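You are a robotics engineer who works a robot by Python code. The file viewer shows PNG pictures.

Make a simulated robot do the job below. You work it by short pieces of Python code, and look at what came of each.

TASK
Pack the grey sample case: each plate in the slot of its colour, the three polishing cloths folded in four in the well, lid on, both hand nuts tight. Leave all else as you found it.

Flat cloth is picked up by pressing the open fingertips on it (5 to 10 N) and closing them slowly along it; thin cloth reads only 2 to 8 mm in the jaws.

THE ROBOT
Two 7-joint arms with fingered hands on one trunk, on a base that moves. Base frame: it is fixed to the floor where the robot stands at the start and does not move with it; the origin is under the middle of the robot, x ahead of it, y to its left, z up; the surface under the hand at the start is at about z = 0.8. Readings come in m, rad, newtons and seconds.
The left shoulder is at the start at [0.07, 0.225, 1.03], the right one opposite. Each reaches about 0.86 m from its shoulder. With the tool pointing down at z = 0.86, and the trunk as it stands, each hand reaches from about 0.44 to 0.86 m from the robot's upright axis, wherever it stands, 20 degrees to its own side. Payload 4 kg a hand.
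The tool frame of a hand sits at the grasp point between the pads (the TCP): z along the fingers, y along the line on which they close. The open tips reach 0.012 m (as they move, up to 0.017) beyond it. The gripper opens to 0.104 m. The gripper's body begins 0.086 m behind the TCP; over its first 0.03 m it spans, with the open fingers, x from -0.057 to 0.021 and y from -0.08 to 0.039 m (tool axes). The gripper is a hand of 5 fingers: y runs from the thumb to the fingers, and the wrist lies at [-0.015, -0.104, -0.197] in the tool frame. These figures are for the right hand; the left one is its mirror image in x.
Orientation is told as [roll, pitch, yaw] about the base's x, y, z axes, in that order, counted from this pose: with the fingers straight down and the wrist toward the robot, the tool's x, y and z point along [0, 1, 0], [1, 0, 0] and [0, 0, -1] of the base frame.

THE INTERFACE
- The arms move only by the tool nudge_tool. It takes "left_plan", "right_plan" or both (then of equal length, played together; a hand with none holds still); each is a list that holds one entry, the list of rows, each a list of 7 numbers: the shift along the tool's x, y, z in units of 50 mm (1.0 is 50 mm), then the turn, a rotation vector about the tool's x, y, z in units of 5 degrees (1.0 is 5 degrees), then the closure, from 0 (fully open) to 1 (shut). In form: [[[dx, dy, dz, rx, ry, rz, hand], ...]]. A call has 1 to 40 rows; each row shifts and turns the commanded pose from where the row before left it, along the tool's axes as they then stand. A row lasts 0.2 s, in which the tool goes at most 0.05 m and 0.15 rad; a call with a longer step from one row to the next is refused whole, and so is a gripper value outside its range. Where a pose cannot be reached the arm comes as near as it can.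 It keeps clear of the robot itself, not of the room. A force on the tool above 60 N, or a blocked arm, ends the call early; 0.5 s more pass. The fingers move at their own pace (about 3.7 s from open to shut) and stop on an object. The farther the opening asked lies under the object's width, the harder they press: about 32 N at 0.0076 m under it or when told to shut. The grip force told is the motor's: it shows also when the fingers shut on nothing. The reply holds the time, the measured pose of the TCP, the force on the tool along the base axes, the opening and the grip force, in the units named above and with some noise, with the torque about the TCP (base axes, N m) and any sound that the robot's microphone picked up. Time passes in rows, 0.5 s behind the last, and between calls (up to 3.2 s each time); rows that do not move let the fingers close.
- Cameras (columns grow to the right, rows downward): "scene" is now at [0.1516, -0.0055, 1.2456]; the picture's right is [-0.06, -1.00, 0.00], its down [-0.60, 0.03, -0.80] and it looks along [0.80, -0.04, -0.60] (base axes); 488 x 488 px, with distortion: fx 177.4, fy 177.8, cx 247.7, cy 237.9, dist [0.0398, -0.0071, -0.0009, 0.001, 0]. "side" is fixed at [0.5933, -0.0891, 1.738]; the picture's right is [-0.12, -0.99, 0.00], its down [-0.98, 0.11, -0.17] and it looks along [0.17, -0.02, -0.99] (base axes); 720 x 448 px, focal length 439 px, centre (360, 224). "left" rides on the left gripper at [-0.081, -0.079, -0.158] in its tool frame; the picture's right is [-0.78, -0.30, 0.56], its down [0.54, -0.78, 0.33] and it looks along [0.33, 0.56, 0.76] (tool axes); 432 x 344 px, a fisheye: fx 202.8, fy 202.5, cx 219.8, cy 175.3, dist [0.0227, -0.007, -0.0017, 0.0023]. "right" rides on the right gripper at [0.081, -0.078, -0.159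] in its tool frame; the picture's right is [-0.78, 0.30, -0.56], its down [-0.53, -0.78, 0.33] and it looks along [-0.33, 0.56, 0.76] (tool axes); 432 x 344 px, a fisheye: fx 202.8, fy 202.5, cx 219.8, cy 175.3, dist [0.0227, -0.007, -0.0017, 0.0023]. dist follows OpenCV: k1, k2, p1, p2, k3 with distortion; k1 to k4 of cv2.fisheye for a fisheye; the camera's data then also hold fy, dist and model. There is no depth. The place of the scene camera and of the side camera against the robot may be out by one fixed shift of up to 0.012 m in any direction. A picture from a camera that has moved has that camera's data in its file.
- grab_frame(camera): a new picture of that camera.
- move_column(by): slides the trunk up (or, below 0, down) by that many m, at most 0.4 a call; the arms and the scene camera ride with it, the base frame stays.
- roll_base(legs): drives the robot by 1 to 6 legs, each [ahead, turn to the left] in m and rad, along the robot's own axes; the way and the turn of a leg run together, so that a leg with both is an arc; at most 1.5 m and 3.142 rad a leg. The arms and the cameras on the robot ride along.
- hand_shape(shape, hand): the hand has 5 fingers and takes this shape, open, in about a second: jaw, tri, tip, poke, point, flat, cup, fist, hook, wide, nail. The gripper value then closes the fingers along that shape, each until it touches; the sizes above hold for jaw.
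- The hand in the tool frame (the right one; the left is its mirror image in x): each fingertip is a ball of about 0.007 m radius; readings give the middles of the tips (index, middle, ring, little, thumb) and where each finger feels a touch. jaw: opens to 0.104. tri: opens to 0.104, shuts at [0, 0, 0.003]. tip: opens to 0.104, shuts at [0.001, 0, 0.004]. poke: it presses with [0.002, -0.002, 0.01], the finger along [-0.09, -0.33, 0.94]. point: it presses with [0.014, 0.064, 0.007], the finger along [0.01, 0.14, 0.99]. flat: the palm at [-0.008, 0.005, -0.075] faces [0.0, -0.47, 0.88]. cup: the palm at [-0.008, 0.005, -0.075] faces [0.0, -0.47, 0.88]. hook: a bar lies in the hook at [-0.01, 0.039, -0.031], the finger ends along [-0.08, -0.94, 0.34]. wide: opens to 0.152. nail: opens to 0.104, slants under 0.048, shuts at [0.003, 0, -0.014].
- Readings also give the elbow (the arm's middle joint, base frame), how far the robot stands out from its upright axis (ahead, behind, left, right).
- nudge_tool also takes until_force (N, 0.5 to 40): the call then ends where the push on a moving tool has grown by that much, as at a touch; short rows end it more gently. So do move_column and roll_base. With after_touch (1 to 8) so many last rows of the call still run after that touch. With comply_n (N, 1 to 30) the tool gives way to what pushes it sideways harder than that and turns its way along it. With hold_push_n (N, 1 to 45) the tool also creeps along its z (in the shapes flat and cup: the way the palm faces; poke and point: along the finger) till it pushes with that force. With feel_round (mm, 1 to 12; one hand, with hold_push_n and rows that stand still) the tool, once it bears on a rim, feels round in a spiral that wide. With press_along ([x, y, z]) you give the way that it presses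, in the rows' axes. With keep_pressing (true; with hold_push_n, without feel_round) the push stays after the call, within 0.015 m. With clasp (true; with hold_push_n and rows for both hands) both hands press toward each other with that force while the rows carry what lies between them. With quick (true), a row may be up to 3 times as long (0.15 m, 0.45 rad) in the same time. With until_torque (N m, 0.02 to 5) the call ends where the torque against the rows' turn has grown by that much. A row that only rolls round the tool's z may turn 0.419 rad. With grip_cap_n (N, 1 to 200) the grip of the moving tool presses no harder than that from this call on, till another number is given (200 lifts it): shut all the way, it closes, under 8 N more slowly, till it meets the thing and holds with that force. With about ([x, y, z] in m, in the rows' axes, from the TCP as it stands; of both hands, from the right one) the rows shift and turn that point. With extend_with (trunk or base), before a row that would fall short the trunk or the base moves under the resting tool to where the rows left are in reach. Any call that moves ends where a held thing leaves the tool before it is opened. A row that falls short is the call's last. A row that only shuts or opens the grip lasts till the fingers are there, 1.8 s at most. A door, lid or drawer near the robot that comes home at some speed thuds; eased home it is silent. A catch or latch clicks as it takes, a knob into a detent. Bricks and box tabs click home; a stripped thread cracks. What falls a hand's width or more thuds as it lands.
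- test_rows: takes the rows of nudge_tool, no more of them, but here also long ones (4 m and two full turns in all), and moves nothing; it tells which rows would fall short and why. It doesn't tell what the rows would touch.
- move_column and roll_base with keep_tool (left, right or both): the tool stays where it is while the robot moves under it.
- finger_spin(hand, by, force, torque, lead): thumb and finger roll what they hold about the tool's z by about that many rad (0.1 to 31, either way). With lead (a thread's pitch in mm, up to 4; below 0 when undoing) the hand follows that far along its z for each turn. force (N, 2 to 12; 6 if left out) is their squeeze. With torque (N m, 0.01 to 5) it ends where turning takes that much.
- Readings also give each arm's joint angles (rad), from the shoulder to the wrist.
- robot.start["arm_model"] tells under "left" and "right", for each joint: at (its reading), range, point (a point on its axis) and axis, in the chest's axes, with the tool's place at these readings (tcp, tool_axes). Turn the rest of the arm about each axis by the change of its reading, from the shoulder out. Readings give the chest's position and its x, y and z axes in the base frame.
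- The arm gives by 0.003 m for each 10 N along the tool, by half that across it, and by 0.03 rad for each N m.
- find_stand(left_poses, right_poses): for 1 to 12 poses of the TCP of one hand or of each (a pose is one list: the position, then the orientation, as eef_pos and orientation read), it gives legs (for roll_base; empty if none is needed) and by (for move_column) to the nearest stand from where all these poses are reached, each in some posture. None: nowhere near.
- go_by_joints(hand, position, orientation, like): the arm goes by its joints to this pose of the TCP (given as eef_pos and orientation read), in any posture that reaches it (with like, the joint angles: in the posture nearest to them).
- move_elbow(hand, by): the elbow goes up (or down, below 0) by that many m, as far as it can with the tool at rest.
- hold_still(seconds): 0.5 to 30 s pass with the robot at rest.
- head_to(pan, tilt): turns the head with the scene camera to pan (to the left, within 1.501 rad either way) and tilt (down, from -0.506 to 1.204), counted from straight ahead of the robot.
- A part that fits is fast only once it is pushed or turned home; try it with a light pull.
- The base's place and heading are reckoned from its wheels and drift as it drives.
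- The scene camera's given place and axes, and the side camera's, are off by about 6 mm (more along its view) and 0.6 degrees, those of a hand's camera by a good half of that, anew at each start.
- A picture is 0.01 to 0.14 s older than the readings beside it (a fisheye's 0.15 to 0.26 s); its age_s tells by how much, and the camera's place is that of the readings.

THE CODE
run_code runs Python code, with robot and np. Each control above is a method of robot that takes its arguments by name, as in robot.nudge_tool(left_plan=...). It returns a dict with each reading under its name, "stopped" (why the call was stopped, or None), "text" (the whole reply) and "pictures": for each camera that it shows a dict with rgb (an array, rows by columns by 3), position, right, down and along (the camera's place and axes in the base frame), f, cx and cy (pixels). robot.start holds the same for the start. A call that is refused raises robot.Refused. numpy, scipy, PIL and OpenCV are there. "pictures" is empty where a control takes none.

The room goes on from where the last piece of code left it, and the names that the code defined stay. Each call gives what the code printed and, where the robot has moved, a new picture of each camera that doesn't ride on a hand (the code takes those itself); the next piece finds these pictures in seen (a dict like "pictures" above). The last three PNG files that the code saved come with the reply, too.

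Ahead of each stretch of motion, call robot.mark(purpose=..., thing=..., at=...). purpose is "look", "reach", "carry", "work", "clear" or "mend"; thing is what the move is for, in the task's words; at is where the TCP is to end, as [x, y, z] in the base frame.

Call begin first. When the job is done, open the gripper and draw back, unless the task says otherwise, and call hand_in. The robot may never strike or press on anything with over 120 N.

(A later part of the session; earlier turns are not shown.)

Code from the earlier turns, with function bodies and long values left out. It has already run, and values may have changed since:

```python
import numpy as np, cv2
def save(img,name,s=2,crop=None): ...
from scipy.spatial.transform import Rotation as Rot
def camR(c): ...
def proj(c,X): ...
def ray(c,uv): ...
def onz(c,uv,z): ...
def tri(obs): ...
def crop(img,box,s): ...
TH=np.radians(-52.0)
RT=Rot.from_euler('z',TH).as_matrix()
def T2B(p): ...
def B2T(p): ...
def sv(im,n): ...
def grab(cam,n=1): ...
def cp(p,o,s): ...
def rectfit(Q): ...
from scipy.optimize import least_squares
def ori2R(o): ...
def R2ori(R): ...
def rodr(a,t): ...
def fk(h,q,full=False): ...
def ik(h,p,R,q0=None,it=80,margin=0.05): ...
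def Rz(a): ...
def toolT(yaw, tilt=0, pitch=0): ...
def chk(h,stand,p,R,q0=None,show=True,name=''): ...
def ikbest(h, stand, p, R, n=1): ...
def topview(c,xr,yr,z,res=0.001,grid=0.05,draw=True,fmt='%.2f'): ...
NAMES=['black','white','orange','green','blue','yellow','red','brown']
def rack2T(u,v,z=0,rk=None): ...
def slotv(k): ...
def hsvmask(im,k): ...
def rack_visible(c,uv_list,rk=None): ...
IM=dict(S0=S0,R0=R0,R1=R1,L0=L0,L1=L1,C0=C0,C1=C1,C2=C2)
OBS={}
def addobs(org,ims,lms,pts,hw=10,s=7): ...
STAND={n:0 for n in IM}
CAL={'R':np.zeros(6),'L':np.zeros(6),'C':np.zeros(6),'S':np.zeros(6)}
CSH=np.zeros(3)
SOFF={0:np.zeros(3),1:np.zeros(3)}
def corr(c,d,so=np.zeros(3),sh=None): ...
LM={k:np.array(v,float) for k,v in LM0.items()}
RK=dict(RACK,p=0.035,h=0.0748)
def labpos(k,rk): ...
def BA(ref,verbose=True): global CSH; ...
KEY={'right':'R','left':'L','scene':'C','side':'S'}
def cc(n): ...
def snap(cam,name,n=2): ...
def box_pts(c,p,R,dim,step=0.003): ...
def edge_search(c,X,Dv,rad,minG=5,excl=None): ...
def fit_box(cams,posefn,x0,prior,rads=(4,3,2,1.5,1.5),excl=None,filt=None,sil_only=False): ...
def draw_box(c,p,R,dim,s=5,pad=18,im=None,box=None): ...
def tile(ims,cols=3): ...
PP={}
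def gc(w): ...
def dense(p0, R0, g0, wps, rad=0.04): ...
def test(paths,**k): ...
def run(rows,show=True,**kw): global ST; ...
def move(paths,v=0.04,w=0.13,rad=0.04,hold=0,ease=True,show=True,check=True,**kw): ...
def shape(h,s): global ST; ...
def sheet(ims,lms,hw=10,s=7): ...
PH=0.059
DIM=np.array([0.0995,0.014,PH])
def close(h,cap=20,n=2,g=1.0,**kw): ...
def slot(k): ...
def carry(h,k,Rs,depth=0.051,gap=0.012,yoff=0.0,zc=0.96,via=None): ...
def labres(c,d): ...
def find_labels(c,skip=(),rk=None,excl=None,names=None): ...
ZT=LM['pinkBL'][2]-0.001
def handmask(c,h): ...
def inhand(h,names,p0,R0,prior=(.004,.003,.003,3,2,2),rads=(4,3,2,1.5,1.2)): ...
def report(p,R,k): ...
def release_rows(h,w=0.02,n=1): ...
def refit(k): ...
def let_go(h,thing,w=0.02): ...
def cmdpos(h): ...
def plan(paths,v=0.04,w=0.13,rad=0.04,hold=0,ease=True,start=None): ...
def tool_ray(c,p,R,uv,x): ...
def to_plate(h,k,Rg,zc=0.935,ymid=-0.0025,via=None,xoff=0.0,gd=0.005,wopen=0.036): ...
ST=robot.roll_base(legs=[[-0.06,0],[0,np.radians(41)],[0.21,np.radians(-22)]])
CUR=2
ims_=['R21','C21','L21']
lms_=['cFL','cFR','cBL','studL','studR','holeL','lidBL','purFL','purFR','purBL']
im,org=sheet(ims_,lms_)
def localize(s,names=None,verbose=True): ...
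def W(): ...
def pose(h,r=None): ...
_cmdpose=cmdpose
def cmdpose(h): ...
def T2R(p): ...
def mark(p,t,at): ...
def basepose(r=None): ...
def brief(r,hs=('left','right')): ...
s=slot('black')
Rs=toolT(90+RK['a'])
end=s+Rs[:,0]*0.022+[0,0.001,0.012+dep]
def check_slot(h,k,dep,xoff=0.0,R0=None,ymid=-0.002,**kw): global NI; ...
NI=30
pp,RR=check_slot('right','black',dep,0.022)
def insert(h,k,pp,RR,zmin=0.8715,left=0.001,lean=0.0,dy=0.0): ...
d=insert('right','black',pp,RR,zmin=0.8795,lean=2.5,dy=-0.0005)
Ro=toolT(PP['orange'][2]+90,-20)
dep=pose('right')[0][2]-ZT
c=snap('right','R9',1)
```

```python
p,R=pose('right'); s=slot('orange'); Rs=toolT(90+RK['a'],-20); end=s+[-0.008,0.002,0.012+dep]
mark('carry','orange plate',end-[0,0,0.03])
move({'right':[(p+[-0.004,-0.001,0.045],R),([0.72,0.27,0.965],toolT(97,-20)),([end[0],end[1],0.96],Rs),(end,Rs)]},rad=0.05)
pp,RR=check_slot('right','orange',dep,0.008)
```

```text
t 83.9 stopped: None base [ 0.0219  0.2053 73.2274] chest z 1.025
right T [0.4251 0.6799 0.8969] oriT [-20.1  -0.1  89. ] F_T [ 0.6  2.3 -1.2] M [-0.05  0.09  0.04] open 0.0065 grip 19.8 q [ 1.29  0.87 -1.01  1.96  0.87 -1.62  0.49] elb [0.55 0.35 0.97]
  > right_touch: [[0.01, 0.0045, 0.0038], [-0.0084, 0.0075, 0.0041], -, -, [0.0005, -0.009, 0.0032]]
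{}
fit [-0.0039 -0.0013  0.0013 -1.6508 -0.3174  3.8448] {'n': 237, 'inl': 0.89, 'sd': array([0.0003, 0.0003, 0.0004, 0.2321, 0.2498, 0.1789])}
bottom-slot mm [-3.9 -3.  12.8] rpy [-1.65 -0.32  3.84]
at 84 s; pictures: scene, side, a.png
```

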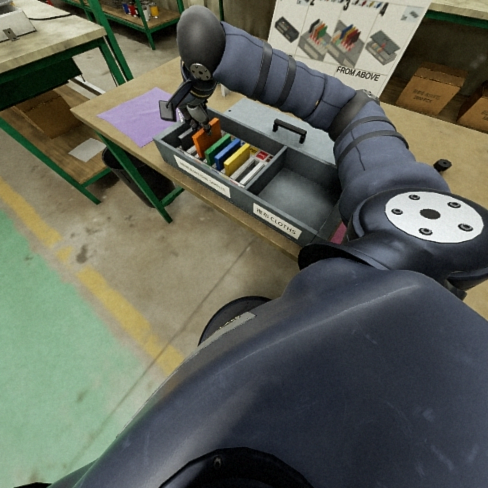

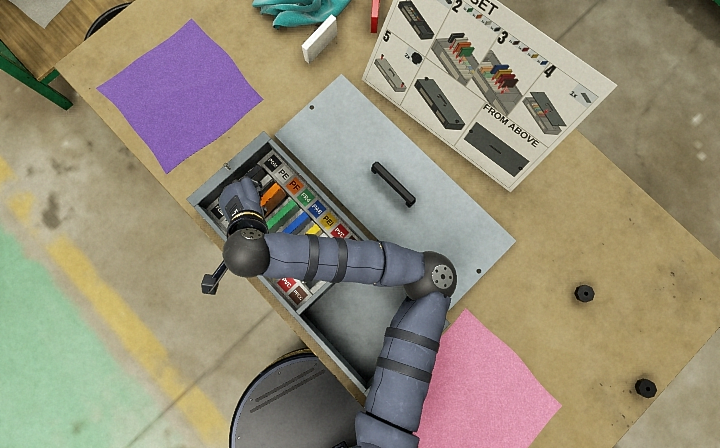

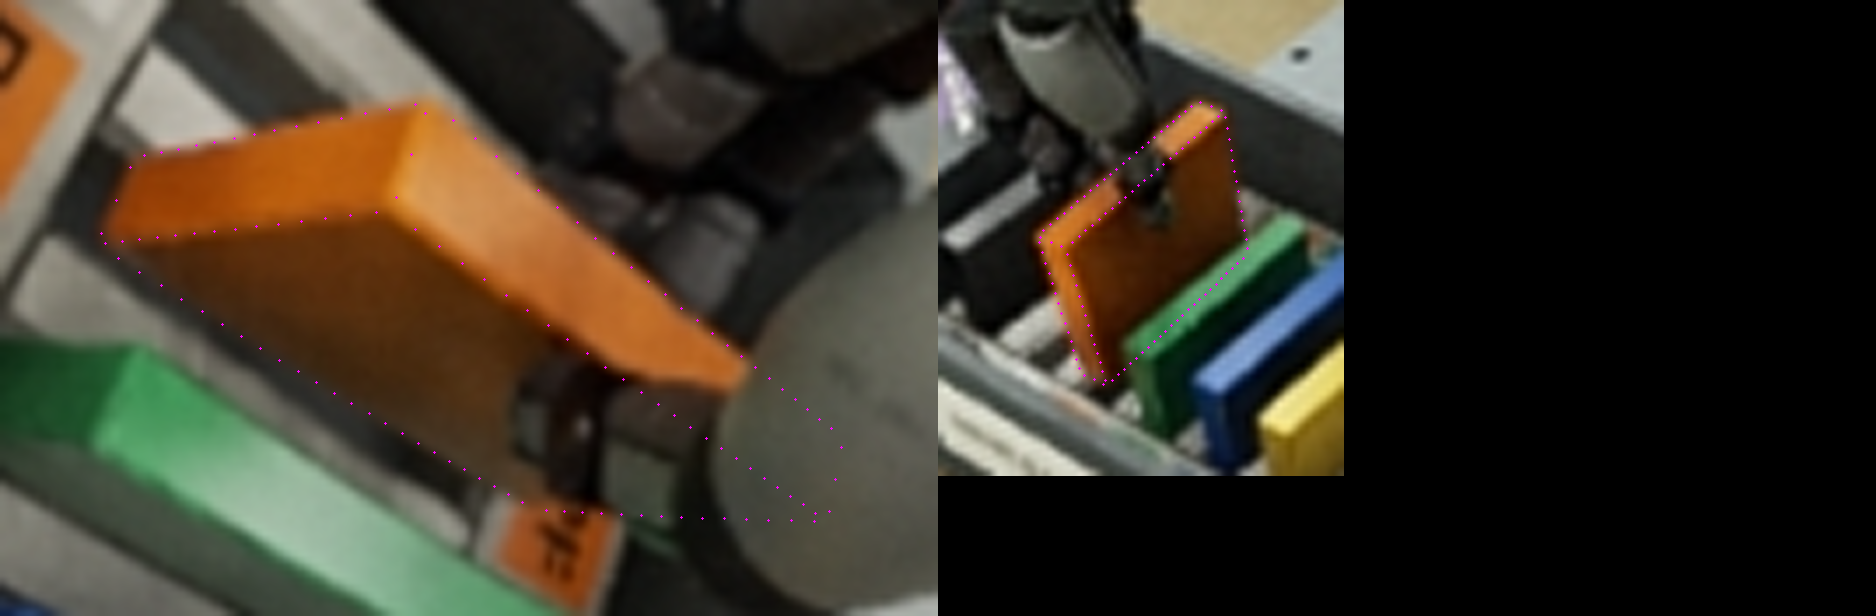

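```python
def rack_overlay(n,xr=(0.33,0.54),yr=(0.48,0.78),res=0.0003,plate=None):
    im=topview(cc(n),xr,yr,RK['z'],res,draw=False).copy()
    px=lambda P:np.round(np.stack([(yr[1]-P[:,1])/res,(xr[1]-P[:,0])/res],1)).astype(np.int32)
    for k in NAMES:
        v=slotv(k)
        cv2.polylines(im,[px(rack2T(np.array([1,1,-1,-1])*0.052,v+np.array([1,-1,-1,1])*0.0105,0,RK))],True,(0,255,255),1)
        for u in (RK['h'],-RK['h']): cv2.polylines(im,[px(rack2T(u+np.array([1,1,-1,-1])*0.0155,v+np.array([1,-1,-1,1])*0.014,0,RK))],True,(255,0,255),1)
    return im
sv(rack_overlay('R%d'%NI),'a.png')
```

```text
at 84 s; pictures: a.png
```

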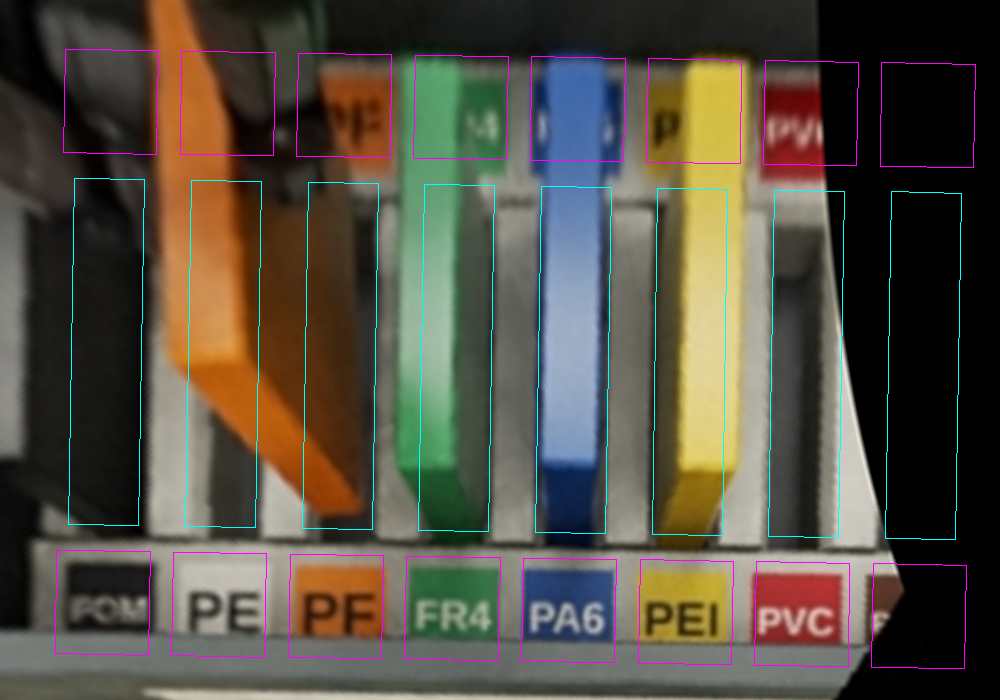

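```python
snap('side','S40',2); print(labres(cc('S40'),find_labels(cc('S40'))))
a=rack_overlay('S40',res=0.0004); b=rack_overlay('C%d'%NI,res=0.0004); c_=rack_overlay('C21',res=0.0004); snap('right','R40',2); d=rack_overlay('R40',res=0.0004)
sv(tile([a,b,c_,d],2),'a.png')
ims_=['R40','C%d'%NI];lms_=['cFL','cFR','cBL','studL','studR','holeL','lidBL','purFL','purFR','holeR']
im,org=sheet(ims_,lms_); sv(im,'b.png')
c=IM['R40']; p,R=ST['right_eef_pos'],ori2R(ST['right_orientation']); print(R.T@(c['position']-p), R.T@camR(c))
```

```text
{'black_b': [0.1, 0.3], 'green_b': [-0.0, 0.2], 'blue_b': [-0.1, 0.1], 'brown_f': [-0.3, 0.4]}
[ 0.0814 -0.0786 -0.1585] [[-0.777  -0.534  -0.3332]
 [ 0.2959 -0.7771  0.5554]
 [-0.5556  0.333   0.7618]]
at 84 s; pictures: a.png, b.png
```

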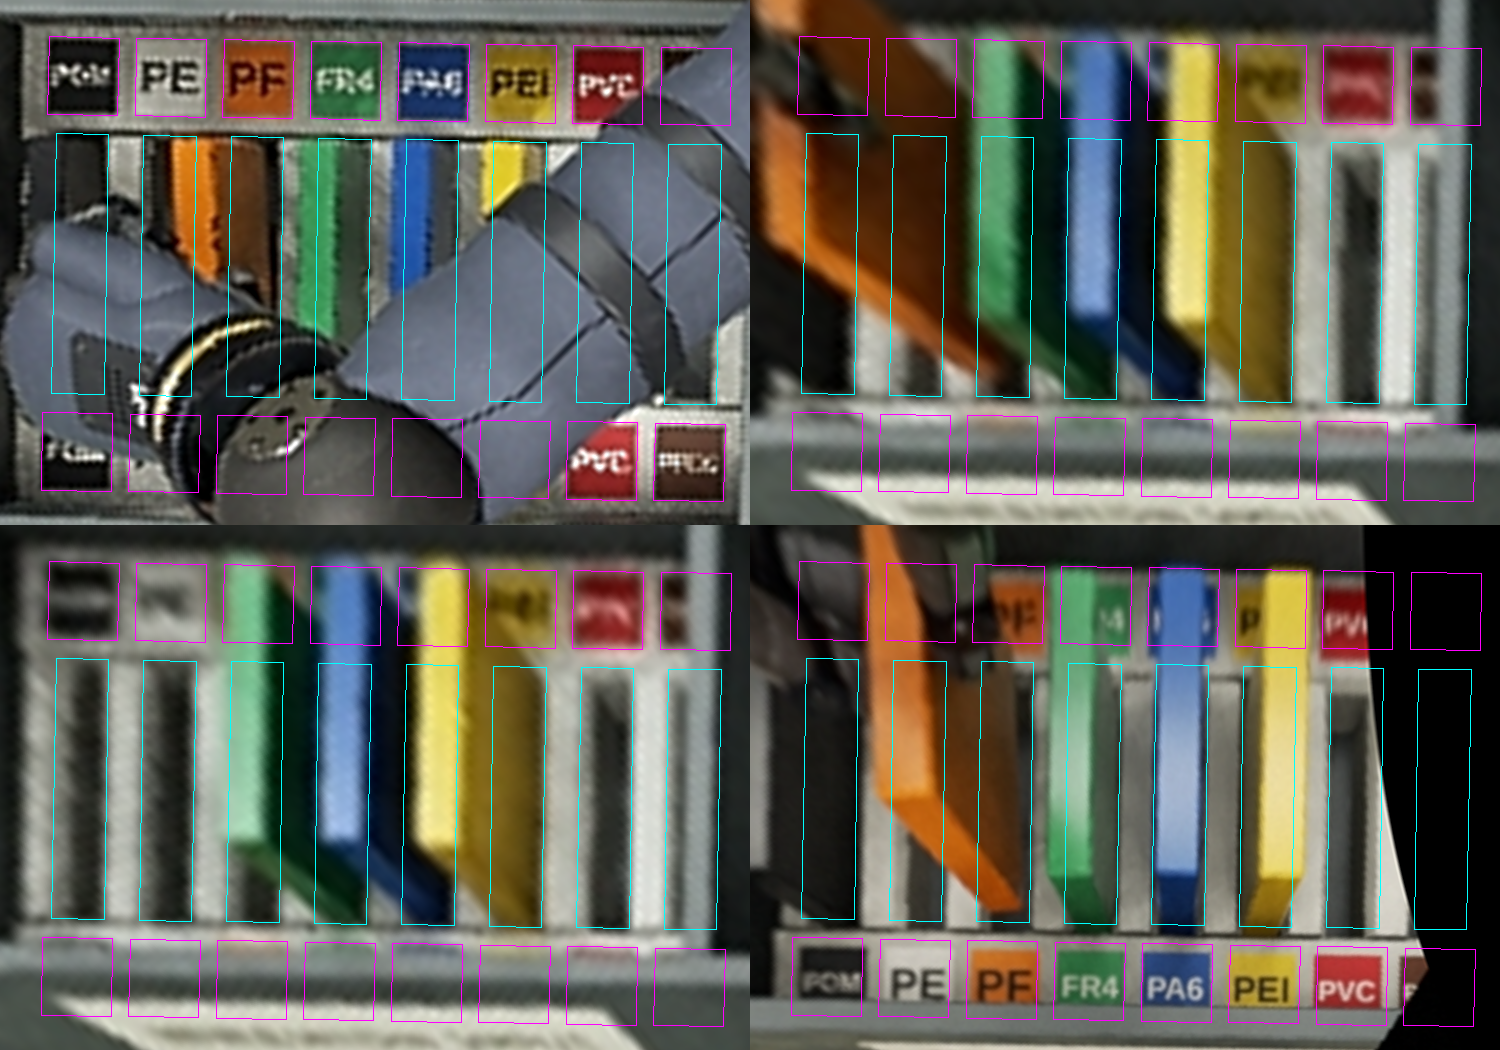

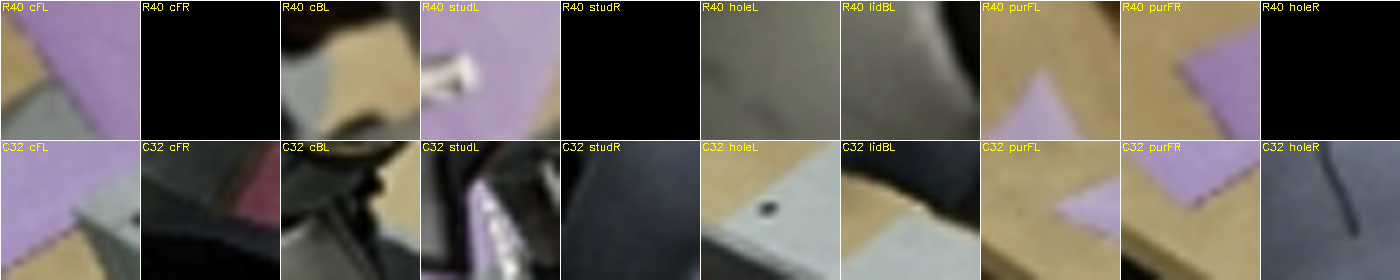

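```python
def tipdraw(n,h,tips,box=(190,150,270,270),s=8):
    c0=IM[n]; out=crop(c0['rgb'],box,s).copy()
    sx=1 if h=='right' else -1
    Rc=np.array([[-0.777,-0.534,-0.3332],[0.2959,-0.7771,0.5554],[-0.5556,0.333,0.7618]]); pc=np.array([0.0812,-0.0785,-0.1588])
    ct=dict(c0,position=pc,right=Rc[:,0],down=Rc[:,1],along=Rc[:,2])
    for cam,col in ((ct,(255,0,0)),(corr(ct,CAL['R']),(0,255,0))):
        for t in tips:
            u=proj(cam,t)[0]; r=0.007/np.linalg.norm(np.array(t)-pc)*203
            cv2.circle(out,tuple(np.round((u-box[:2])*s).astype(int).tolist()),int(r*s),col,1)
    return out
a=tipdraw('R2','right',[[0.0079,0.0289,0.0043],[-0.0087,0.0294,0.0039],[0.0005,-0.0298,0.0028]])
b=tipdraw('R0','right',robot.start['right_fingertips'],(180,140,280,295),6)
sv(tile([a,b],2),'a.png')
for n in ['R31','R40','R32']:
    c=IM[n]; print(n,B2T(c['position']),c['age_s'])
```

```text
R31 [0.3257 0.6727 1.0579] 0.18
R40 [0.2884 0.6037 1.0176] 0.166
R32 [0.2884 0.6037 1.0176] 0.166
at 84 s; pictures: a.png
```

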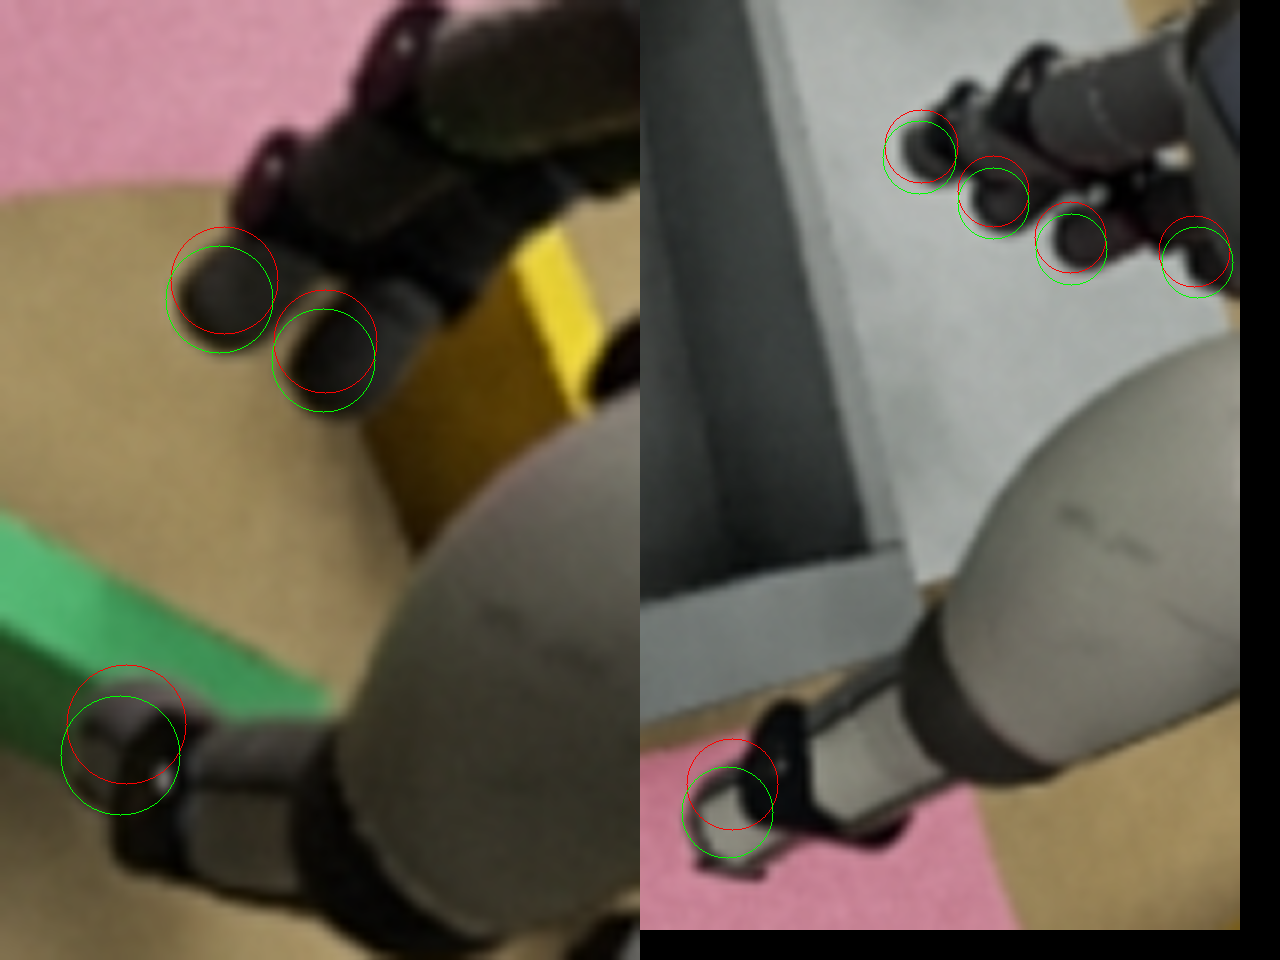

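```python
def ray_hits_box(cpos,X,p,R,dim):
    o=(X-p)@R; d=(cpos-X)@R; d=np.where(np.abs(d)<1e-9,1e-9,d); t1=(-dim/2-o)/d;t2=(dim/2-o)/d
    tn=np.minimum(t1,t2).max(1);tf=np.maximum(t1,t2).min(1); return (tn<tf)&(tf>0.002)&(tn<1)
INSLOT=['green','blue','yellow','black']
def rack_pts(c,extra=()):
    X=[];Dv=[]; a=np.radians(RK['a']); ex=np.array([np.cos(a),np.sin(a),0]);ey=np.array([-np.sin(a),np.cos(a),0]); t=np.linspace(-0.8,0.8,9)
    for k in NAMES:
        if k=='white': continue
        for u in (RK['h'],-RK['h']):
            for s in (1,-1):
                for uu,vv,d in [(u+s*0.0155,slotv(k)+tt*0.014,ey) for tt in t]+[(u+tt*0.0155,slotv(k)+s*0.014,ex) for tt in t]:
                    if rack_visible(c,[(uu+0.002*np.sign(uu),vv-0.002)],RK): X.append(rack2T(uu,vv,0,RK));Dv.append(d)
    X=np.array(X);Dv=np.array(Dv); ok=np.ones(len(X),bool); cp_=B2T(c['position'])
    for p,R in [(slot(k)+[0,0,-0.0213+PH/2],Rz(RK['a'])) for k in INSLOT]+list(extra): ok&=~ray_hits_box(cp_,X,p,R,DIM+0.008)
    return X[ok],Dv[ok]
EXTRA={}
def cc(n):
    c=corr(IM[n],CAL[n[0]],np.zeros(3) if n[0]=='S' else SOFF[STAND[n]],CSH if n[0]=='C' else None)
    return corr(c,EXTRA[n]) if n in EXTRA else c
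def register(n,h=None,extra=(),rads=(6,4,2.5,1.5,1.2)):
    EXTRA.pop(n,None); c0=cc(n); X,Dv=rack_pts(c0,extra); x=np.zeros(6); pr=np.array([.003,.003,.003,.004,.004,.004]); ex=handmask(c0,h) if h else None
    for rad in rads:
        q,nr,ok=edge_search(corr(c0,x),X,Dv,rad,minG=8,excl=ex)
        f=lambda x:np.r_[((proj(corr(c0,x),T2B(X[ok]))-q[ok])*nr[ok]).sum(1)/0.4,2*x/pr]
        sol=least_squares(f,x,loss='cauchy',x_scale=pr); x=sol.x
    EXTRA[n]=x; e=sol.fun[:-6]*0.4; P_=slot('green'); sh=B2T(onz(c0,proj(cc(n),T2B(P_)),P_[2]))[0]-P_
    print('reg',n,x,'n',len(e),'inl',round(float((np.abs(e)<0.6).mean()),2),'rack seen shifted mm',np.round(sh[:2]*1000,1))
register('R40','right',[(pp,RR)]); register('C32',None,[(pp,RR)],(2,1.5,1.2))
pp2,RR2=inhand('right',['R40','C32','S40'],pp+[0.003,0,0.001],RR,rads=(3,2,1.5,1.2)); report(pp2,RR2,'orange')
sv(rack_overlay('R40'),'b.png')
```

```text
reg R40 [-0.0003 -0.0039 -0.0051 -0.0033  0.0036 -0.0042] n 180 inl 0.97 rack seen shifted mm [ 1.2 -0.5]
reg C32 [-0.0001  0.0083 -0.0156  0.0004  0.0012 -0.0065] n 160 inl 0.88 rack seen shifted mm [ 3.5 -1.5]
fit [ 0.0023  0.0005  0.0004 -7.0999 -1.5573 -2.8331] {'n': 325, 'inl': 0.67, 'sd': array([0.0002, 0.0002, 0.0003, 0.2595, 0.3139, 0.2   ])}
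bottom-slot mm [ 2.7 -8.2 14.7] rpy [-8.73 -1.96  1.06]
at 84 s; pictures: a.png, b.png
```

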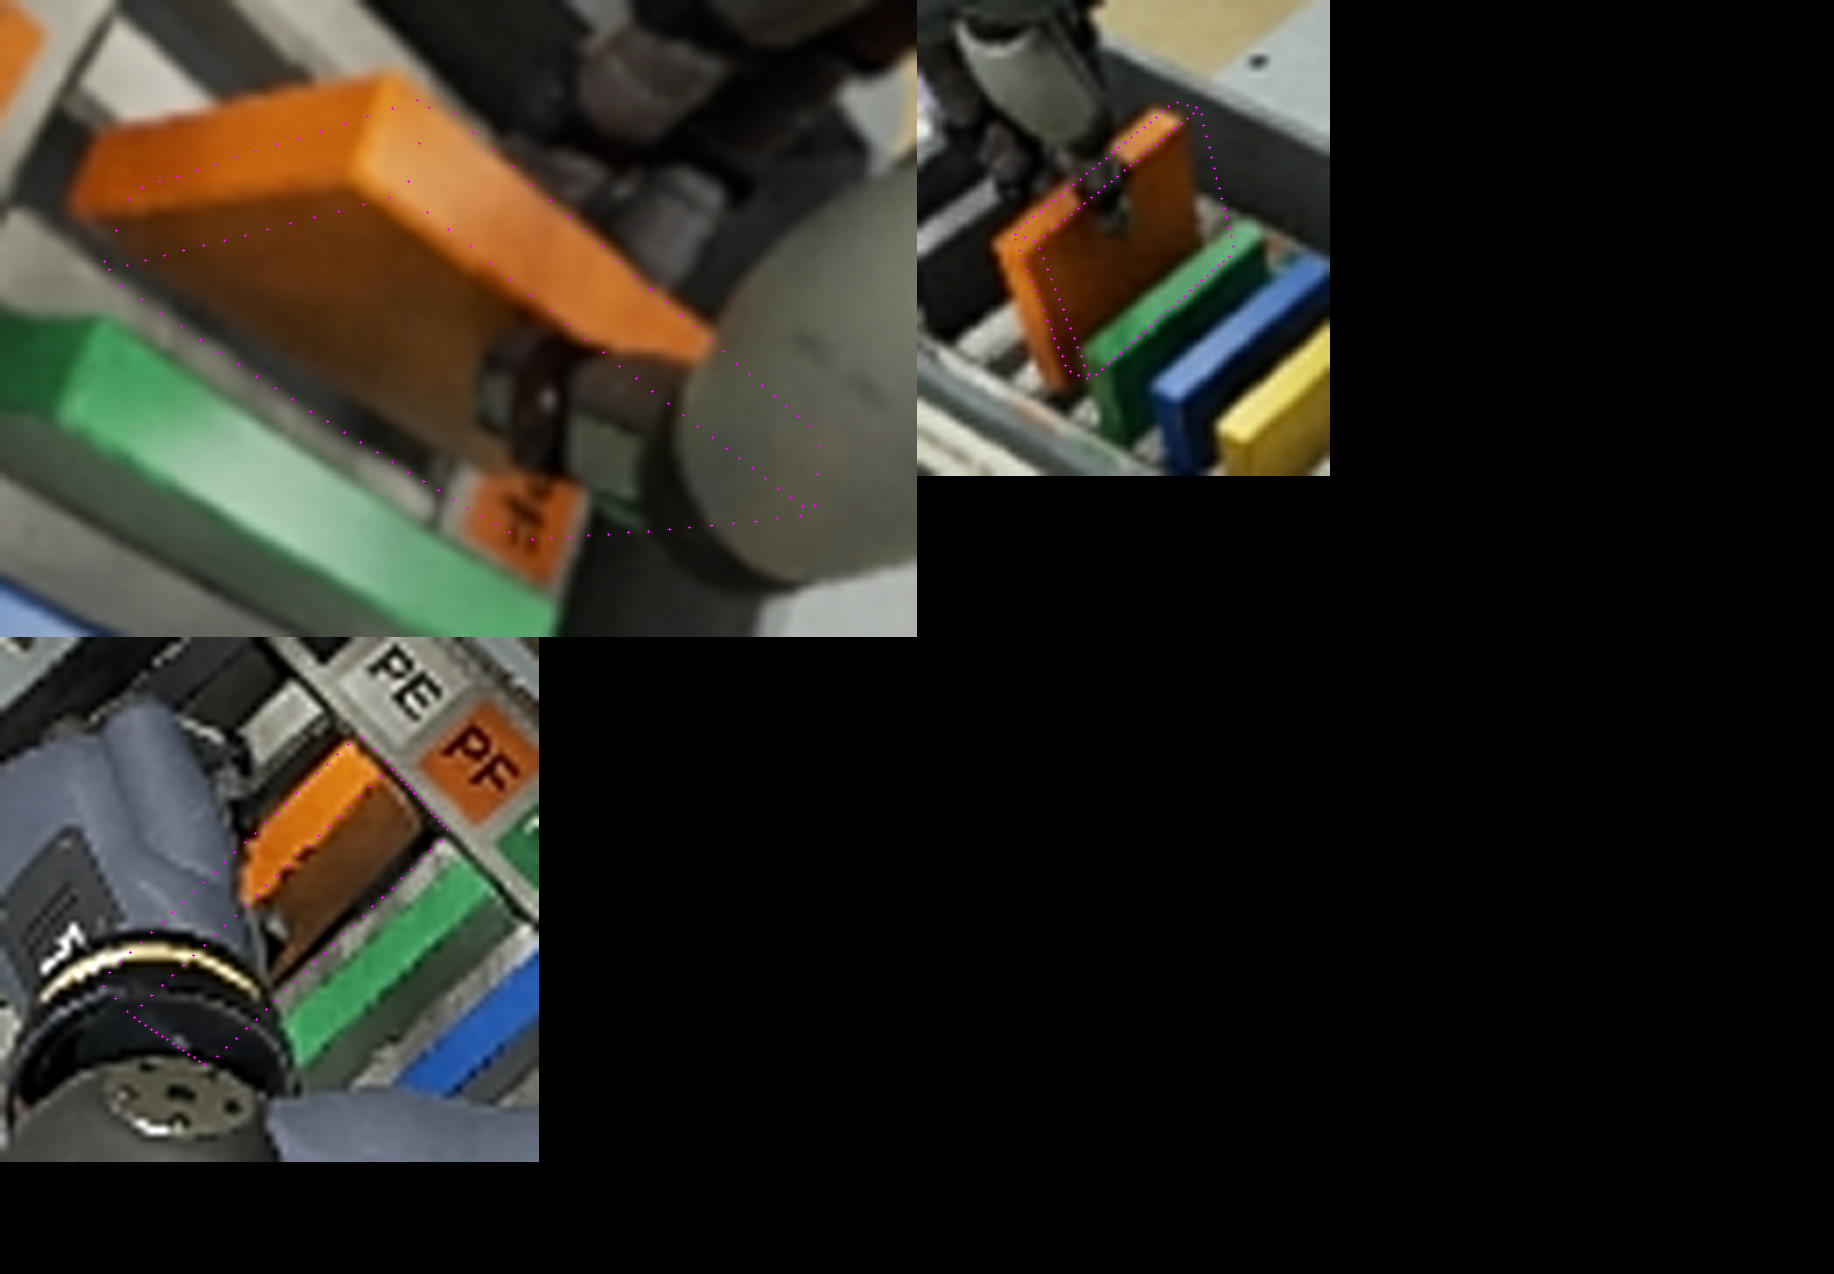

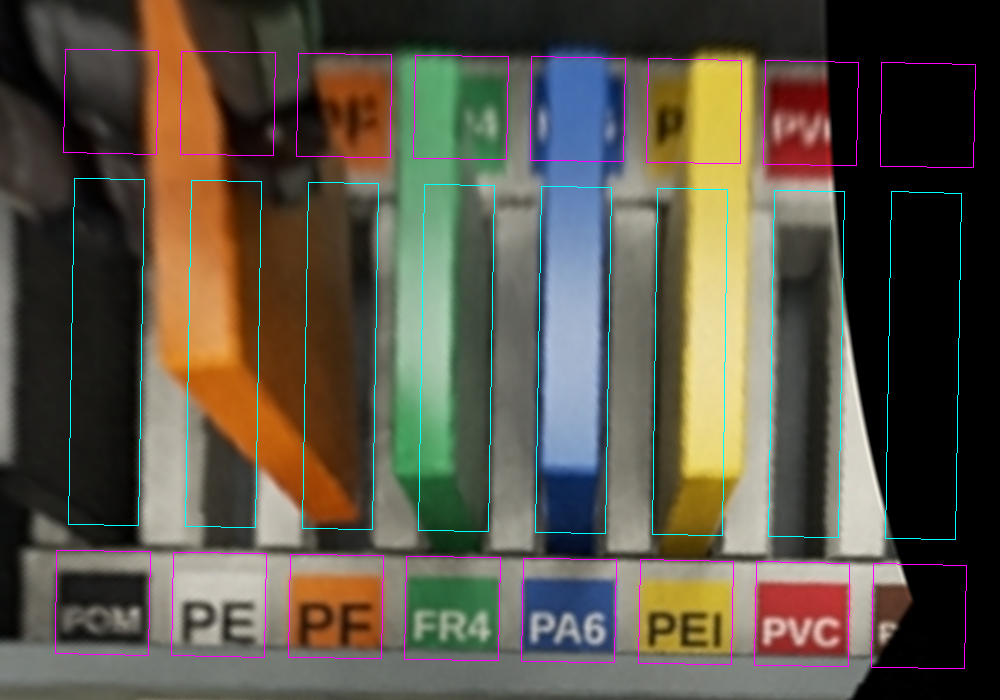

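```python
def register(n,h=None,extra=(),rads=(2,1.5,1.2),t0=(0,0,0)):
    EXTRA.pop(n,None); c0=cc(n); X,Dv=rack_pts(c0,extra); x=np.r_[camR(c0).T@T2B(t0),0,0,0]; pr=np.array([.003,.003,.003,.003,.003,.003]); ex=handmask(c0,h) if h else None
    for rad in rads:
        q,nr,ok=edge_search(corr(c0,x),X,Dv,rad,minG=8,excl=ex)
        f=lambda x:np.r_[((proj(corr(c0,x),T2B(X[ok]))-q[ok])*nr[ok]).sum(1)/0.4,3*x/pr]
        sol=least_squares(f,x,loss='cauchy',x_scale=pr); x=sol.x
    EXTRA[n]=x; e=sol.fun[:-6]*0.4
    print('reg',n,'shift T',B2T(camR(c0)@x[:3]),'rot T',B2T(camR(c0)@x[3:]),'n',len(e),'inl',round(float((np.abs(e)<0.6).mean()),2))
EXTRA.clear(); register('R40','right',[(pp,RR)],t0=(0.001,0,0.0035))
for names in (['R40'],['C32','S40'],['R40','C32','S40']):
    pp2,RR2=inhand('right',names,pp+[0.001,0,0.002],RR,rads=(3,2,1.5,1.2)); report(pp2,RR2,'orange')
sv(rack_overlay('R40'),'b.png')
```

```text
reg R40 shift T [ 0.002  -0.0004  0.0036] rot T [-0.0003  0.0003 -0.0002] n 182 inl 0.97
fit [-0.0001 -0.0015  0.0032  0.4316 -1.0754 -0.4094] {'n': 99, 'inl': 0.9, 'sd': array([0.0008, 0.0008, 0.0015, 0.3698, 0.4797, 0.3253])}
bottom-slot mm [-2. -4. 18.] rpy [-1.22 -1.4   3.47]
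fit [ 0.0013  0.002  -0.0038 -1.2229  0.2563 -0.3089] {'n': 263, 'inl': 0.85, 'sd': array([0.0002, 0.0002, 0.0003, 0.2503, 0.3397, 0.2663])}
bottom-slot mm [-1.8 -2.  11. ] rpy [-2.87 -0.07  3.53]
fit [ 0.0037  0.002  -0.0037 -0.9368  0.3063 -0.1119] {'n': 374, 'inl': 0.68, 'sd': array([0.0002, 0.0002, 0.0003, 0.1767, 0.2502, 0.1703])}
bottom-slot mm [ 0.6 -1.7 11.1] rpy [-2.59 -0.01  3.72]
at 84 s; pictures: a.png, b.png
```

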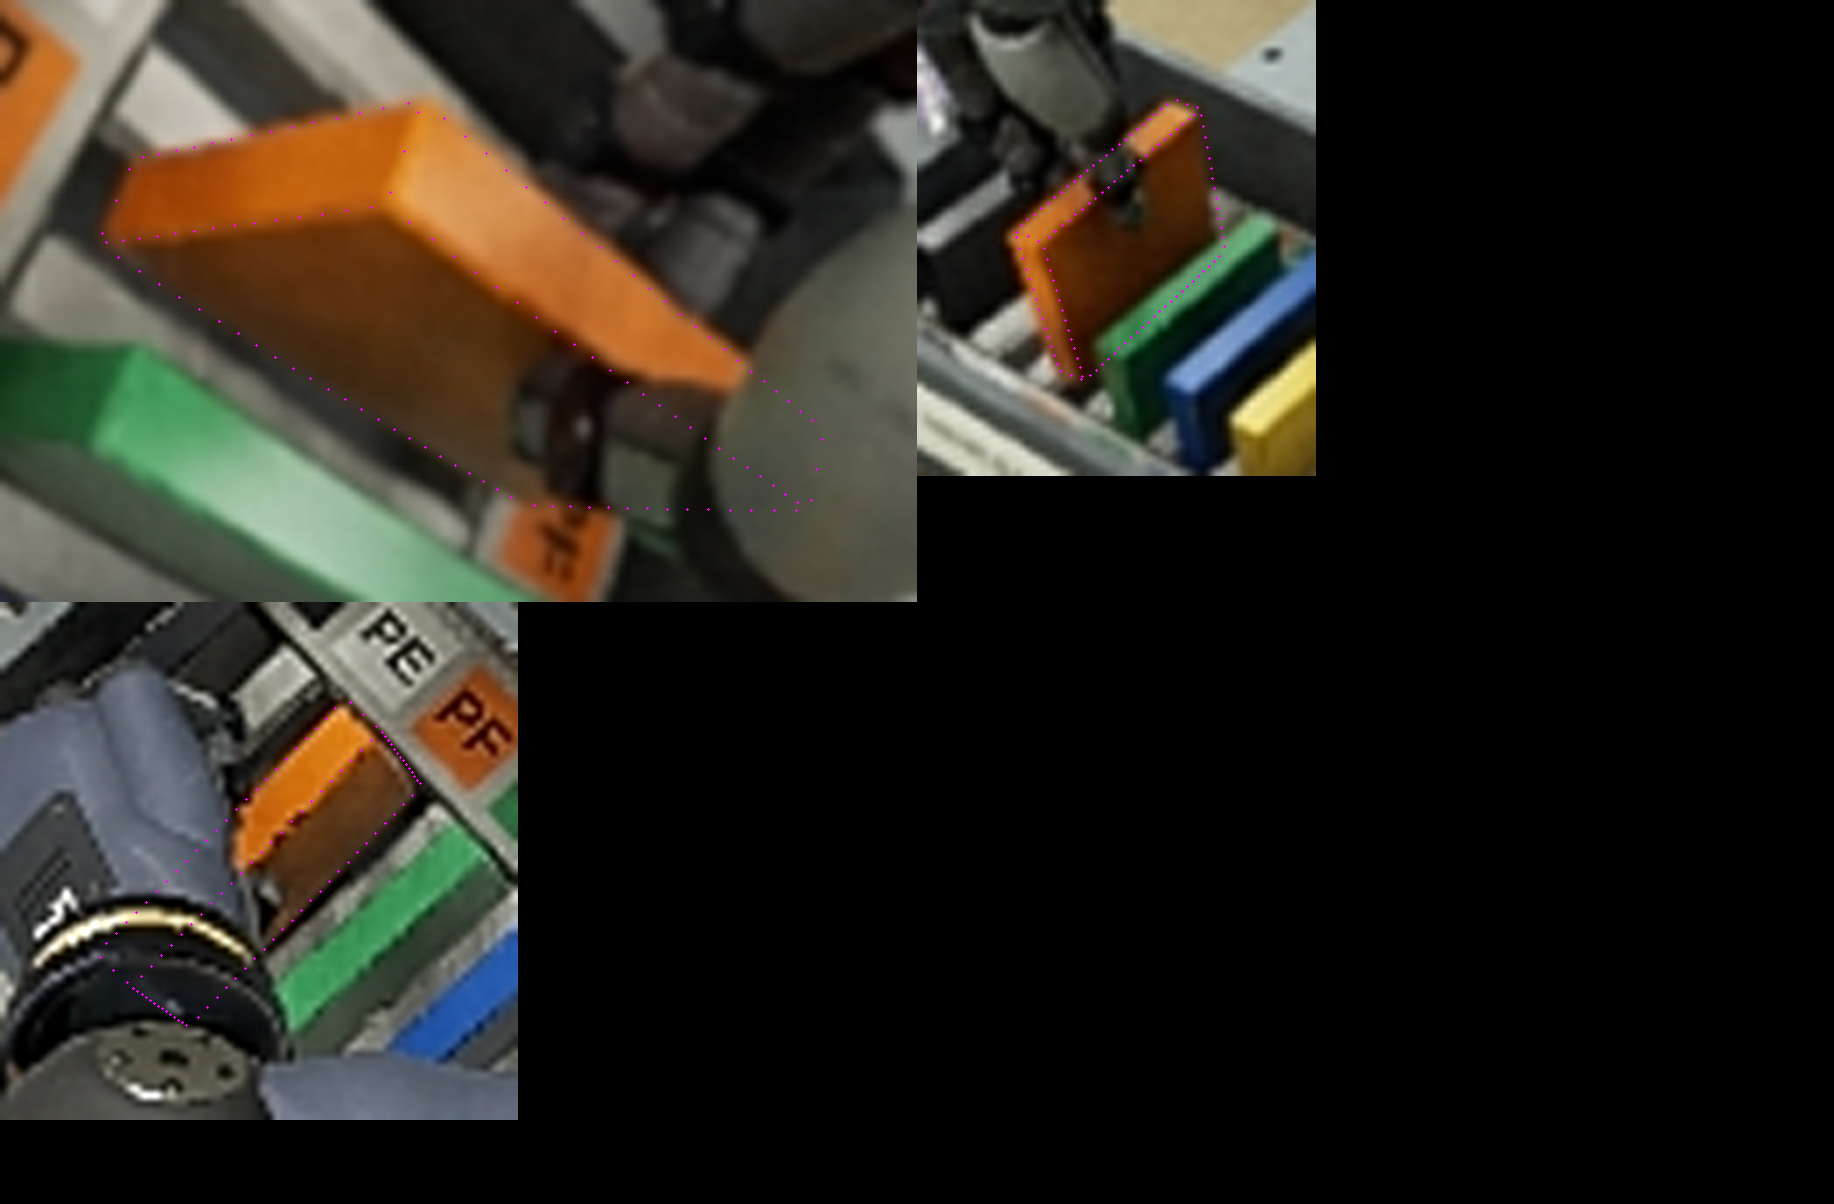

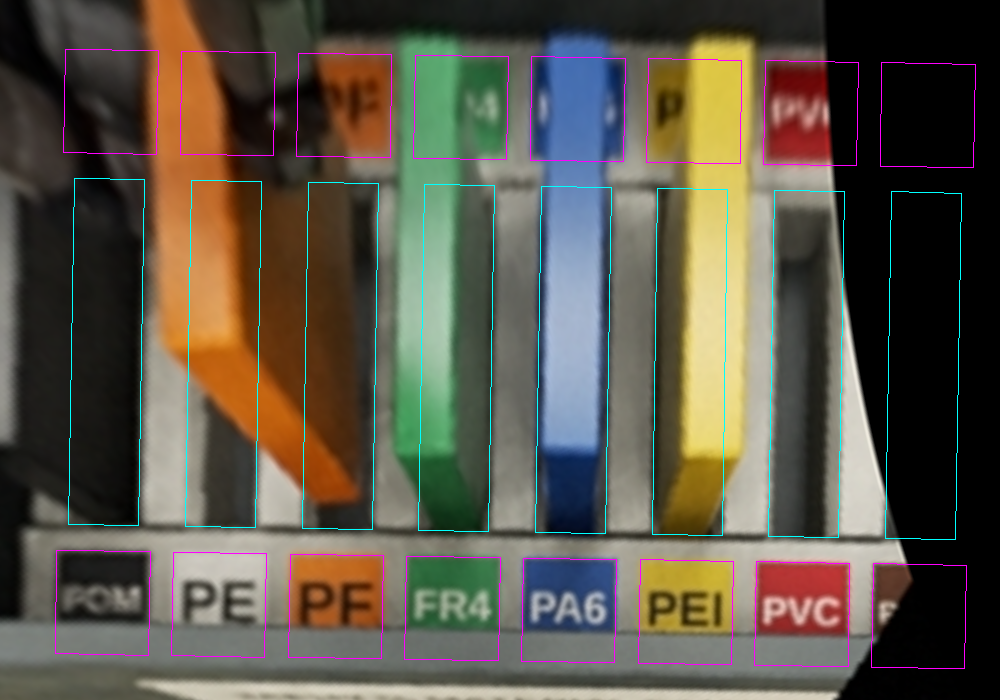

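```python
RRo=Rz(RK['a'])@Rot.from_euler('xyz',[-2.2,-0.3,3.6],degrees=True).as_matrix(); ppo=slot('orange')+[-0.0013,-0.0025,0.012]+RRo[:,2]*PH/2
OBS['R40']={k:proj(cc('R40'),T2B(labpos(k,RK)))[0] for k in ['black_f','orange_f','green_f','blue_f','yellow_f','red_f','green_b','blue_b']}; EXTRA.clear()
d=insert('right','orange',ppo,RRo,zmin=0.868)
c=snap('right','R9',1); save(c['rgb'],'r.png',2)
if d<-0.01: let_go('right','orange plate',0.018); print(ST['right_opening'],ST['right_grasp_force'])
```

```text
t 85.5 stopped: stopped in row 5 (right hand): the force on the tool changed by as much as was asked; the commanded pose now lies on the row's line, as far along as the tool got base [ 0.0219  0.2053 73.2274] chest z 1.0249
right T [0.4275 0.6803 0.8863] oriT [-19.4  -2.2  85.5] F_T [-0.3  1.  -1. ] M [ 0.05 -0.08 -0.2 ] open 0.0067 grip 19.6 q [ 1.25  0.88 -1.02  1.98  0.8  -1.61  0.57] elb [0.55 0.35 0.96]
  > right_touch: [[0.0073, 0.0062, 0.0038], [-0.0082, 0.006, 0.0028], -, -, [0.0012, -0.0081, 0.0029]]
wanted z 0.868 bottom over rack top 0.0005
at 86 s; pictures: scene, side, r.png
```

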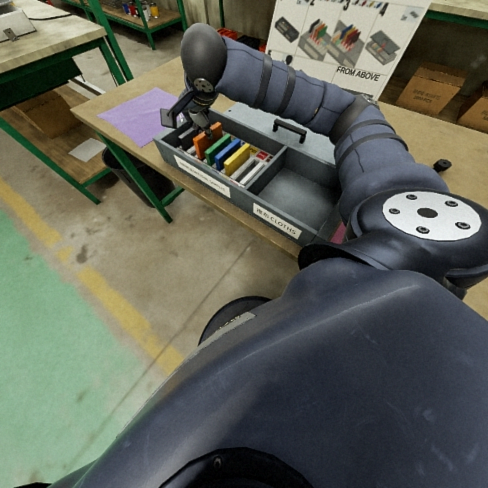

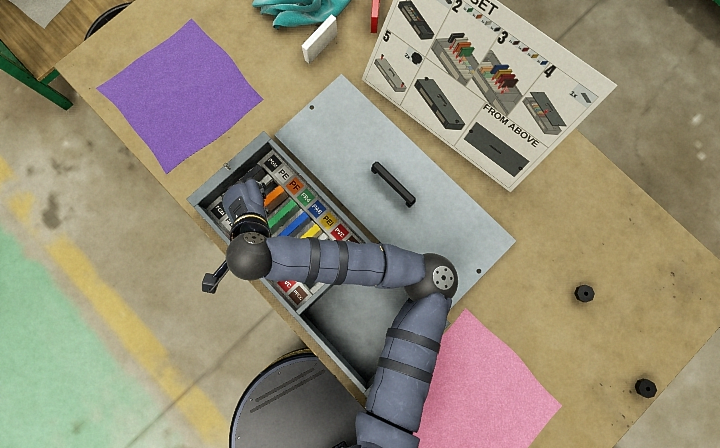

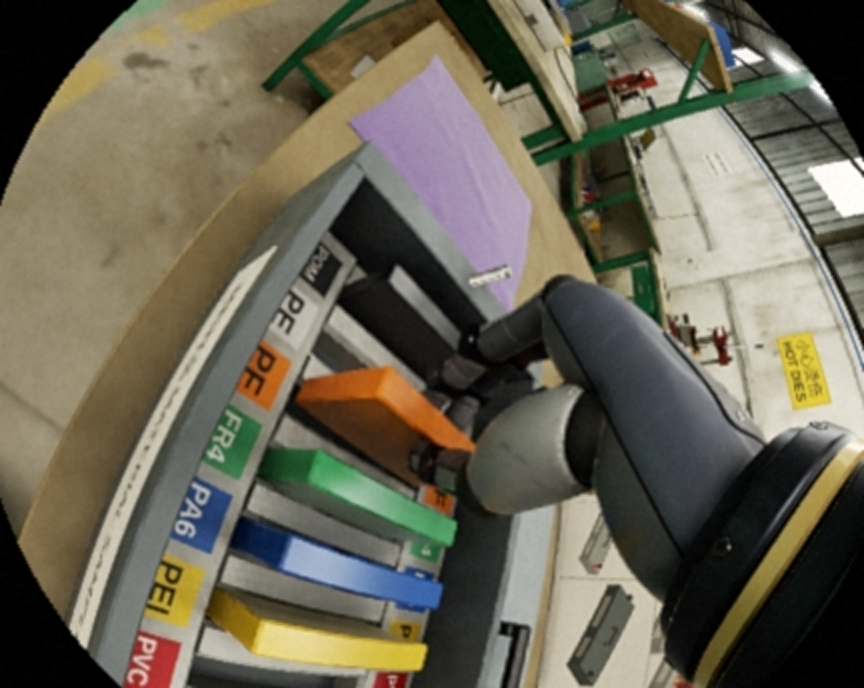

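```python
snap('right','R41',3); snap('side','S41',3); snap('scene','C41',3)
p,R=pose('right'); pg_=slot('orange')+[0,0,PH/2]
register('R41','right',[(pg_,Rz(RK['a']))],t0=(0.002,-0.0004,0.0036))
sv(np.hstack([rack_overlay('R41',(0.35,0.53),(0.62,0.75),0.0002),rack_overlay('S41',(0.35,0.53),(0.62,0.75),0.0002)]),'b.png')
for names in (['R41'],['C41','S41']):
    pp2,RR2=inhand('right',names,pg_,Rz(RK['a']),rads=(3,2,1.5,1.2)); report(pp2,RR2,'orange')
sv(crop(IM['R41']['rgb'],(125,160,245,270),9),'c.png')
```

```text
reg R41 shift T [ 0.0019  0.0008 -0.0004] rot T [-0.     -0.0005 -0.0004] n 141 inl 0.96
fit [-0.0056 -0.001   0.0013 -3.3979  5.6843  2.5279] {'n': 96, 'inl': 0.76, 'sd': array([0.0006, 0.0007, 0.0013, 0.4116, 0.6165, 0.3812])}
bottom-slot mm [-10.3  -3.8   1.6] rpy [-3.4   5.68  2.53]
fit [-0.0017 -0.0011  0.0007 -1.9746  1.5036 -0.7865] {'n': 275, 'inl': 0.75, 'sd': array([0.0002, 0.0002, 0.0004, 0.3126, 0.4131, 0.3058])}
bottom-slot mm [-3.  -2.7  0.8] rpy [-1.97  1.5  -0.79]
at 86 s; pictures: b.png, a.png, c.png
```

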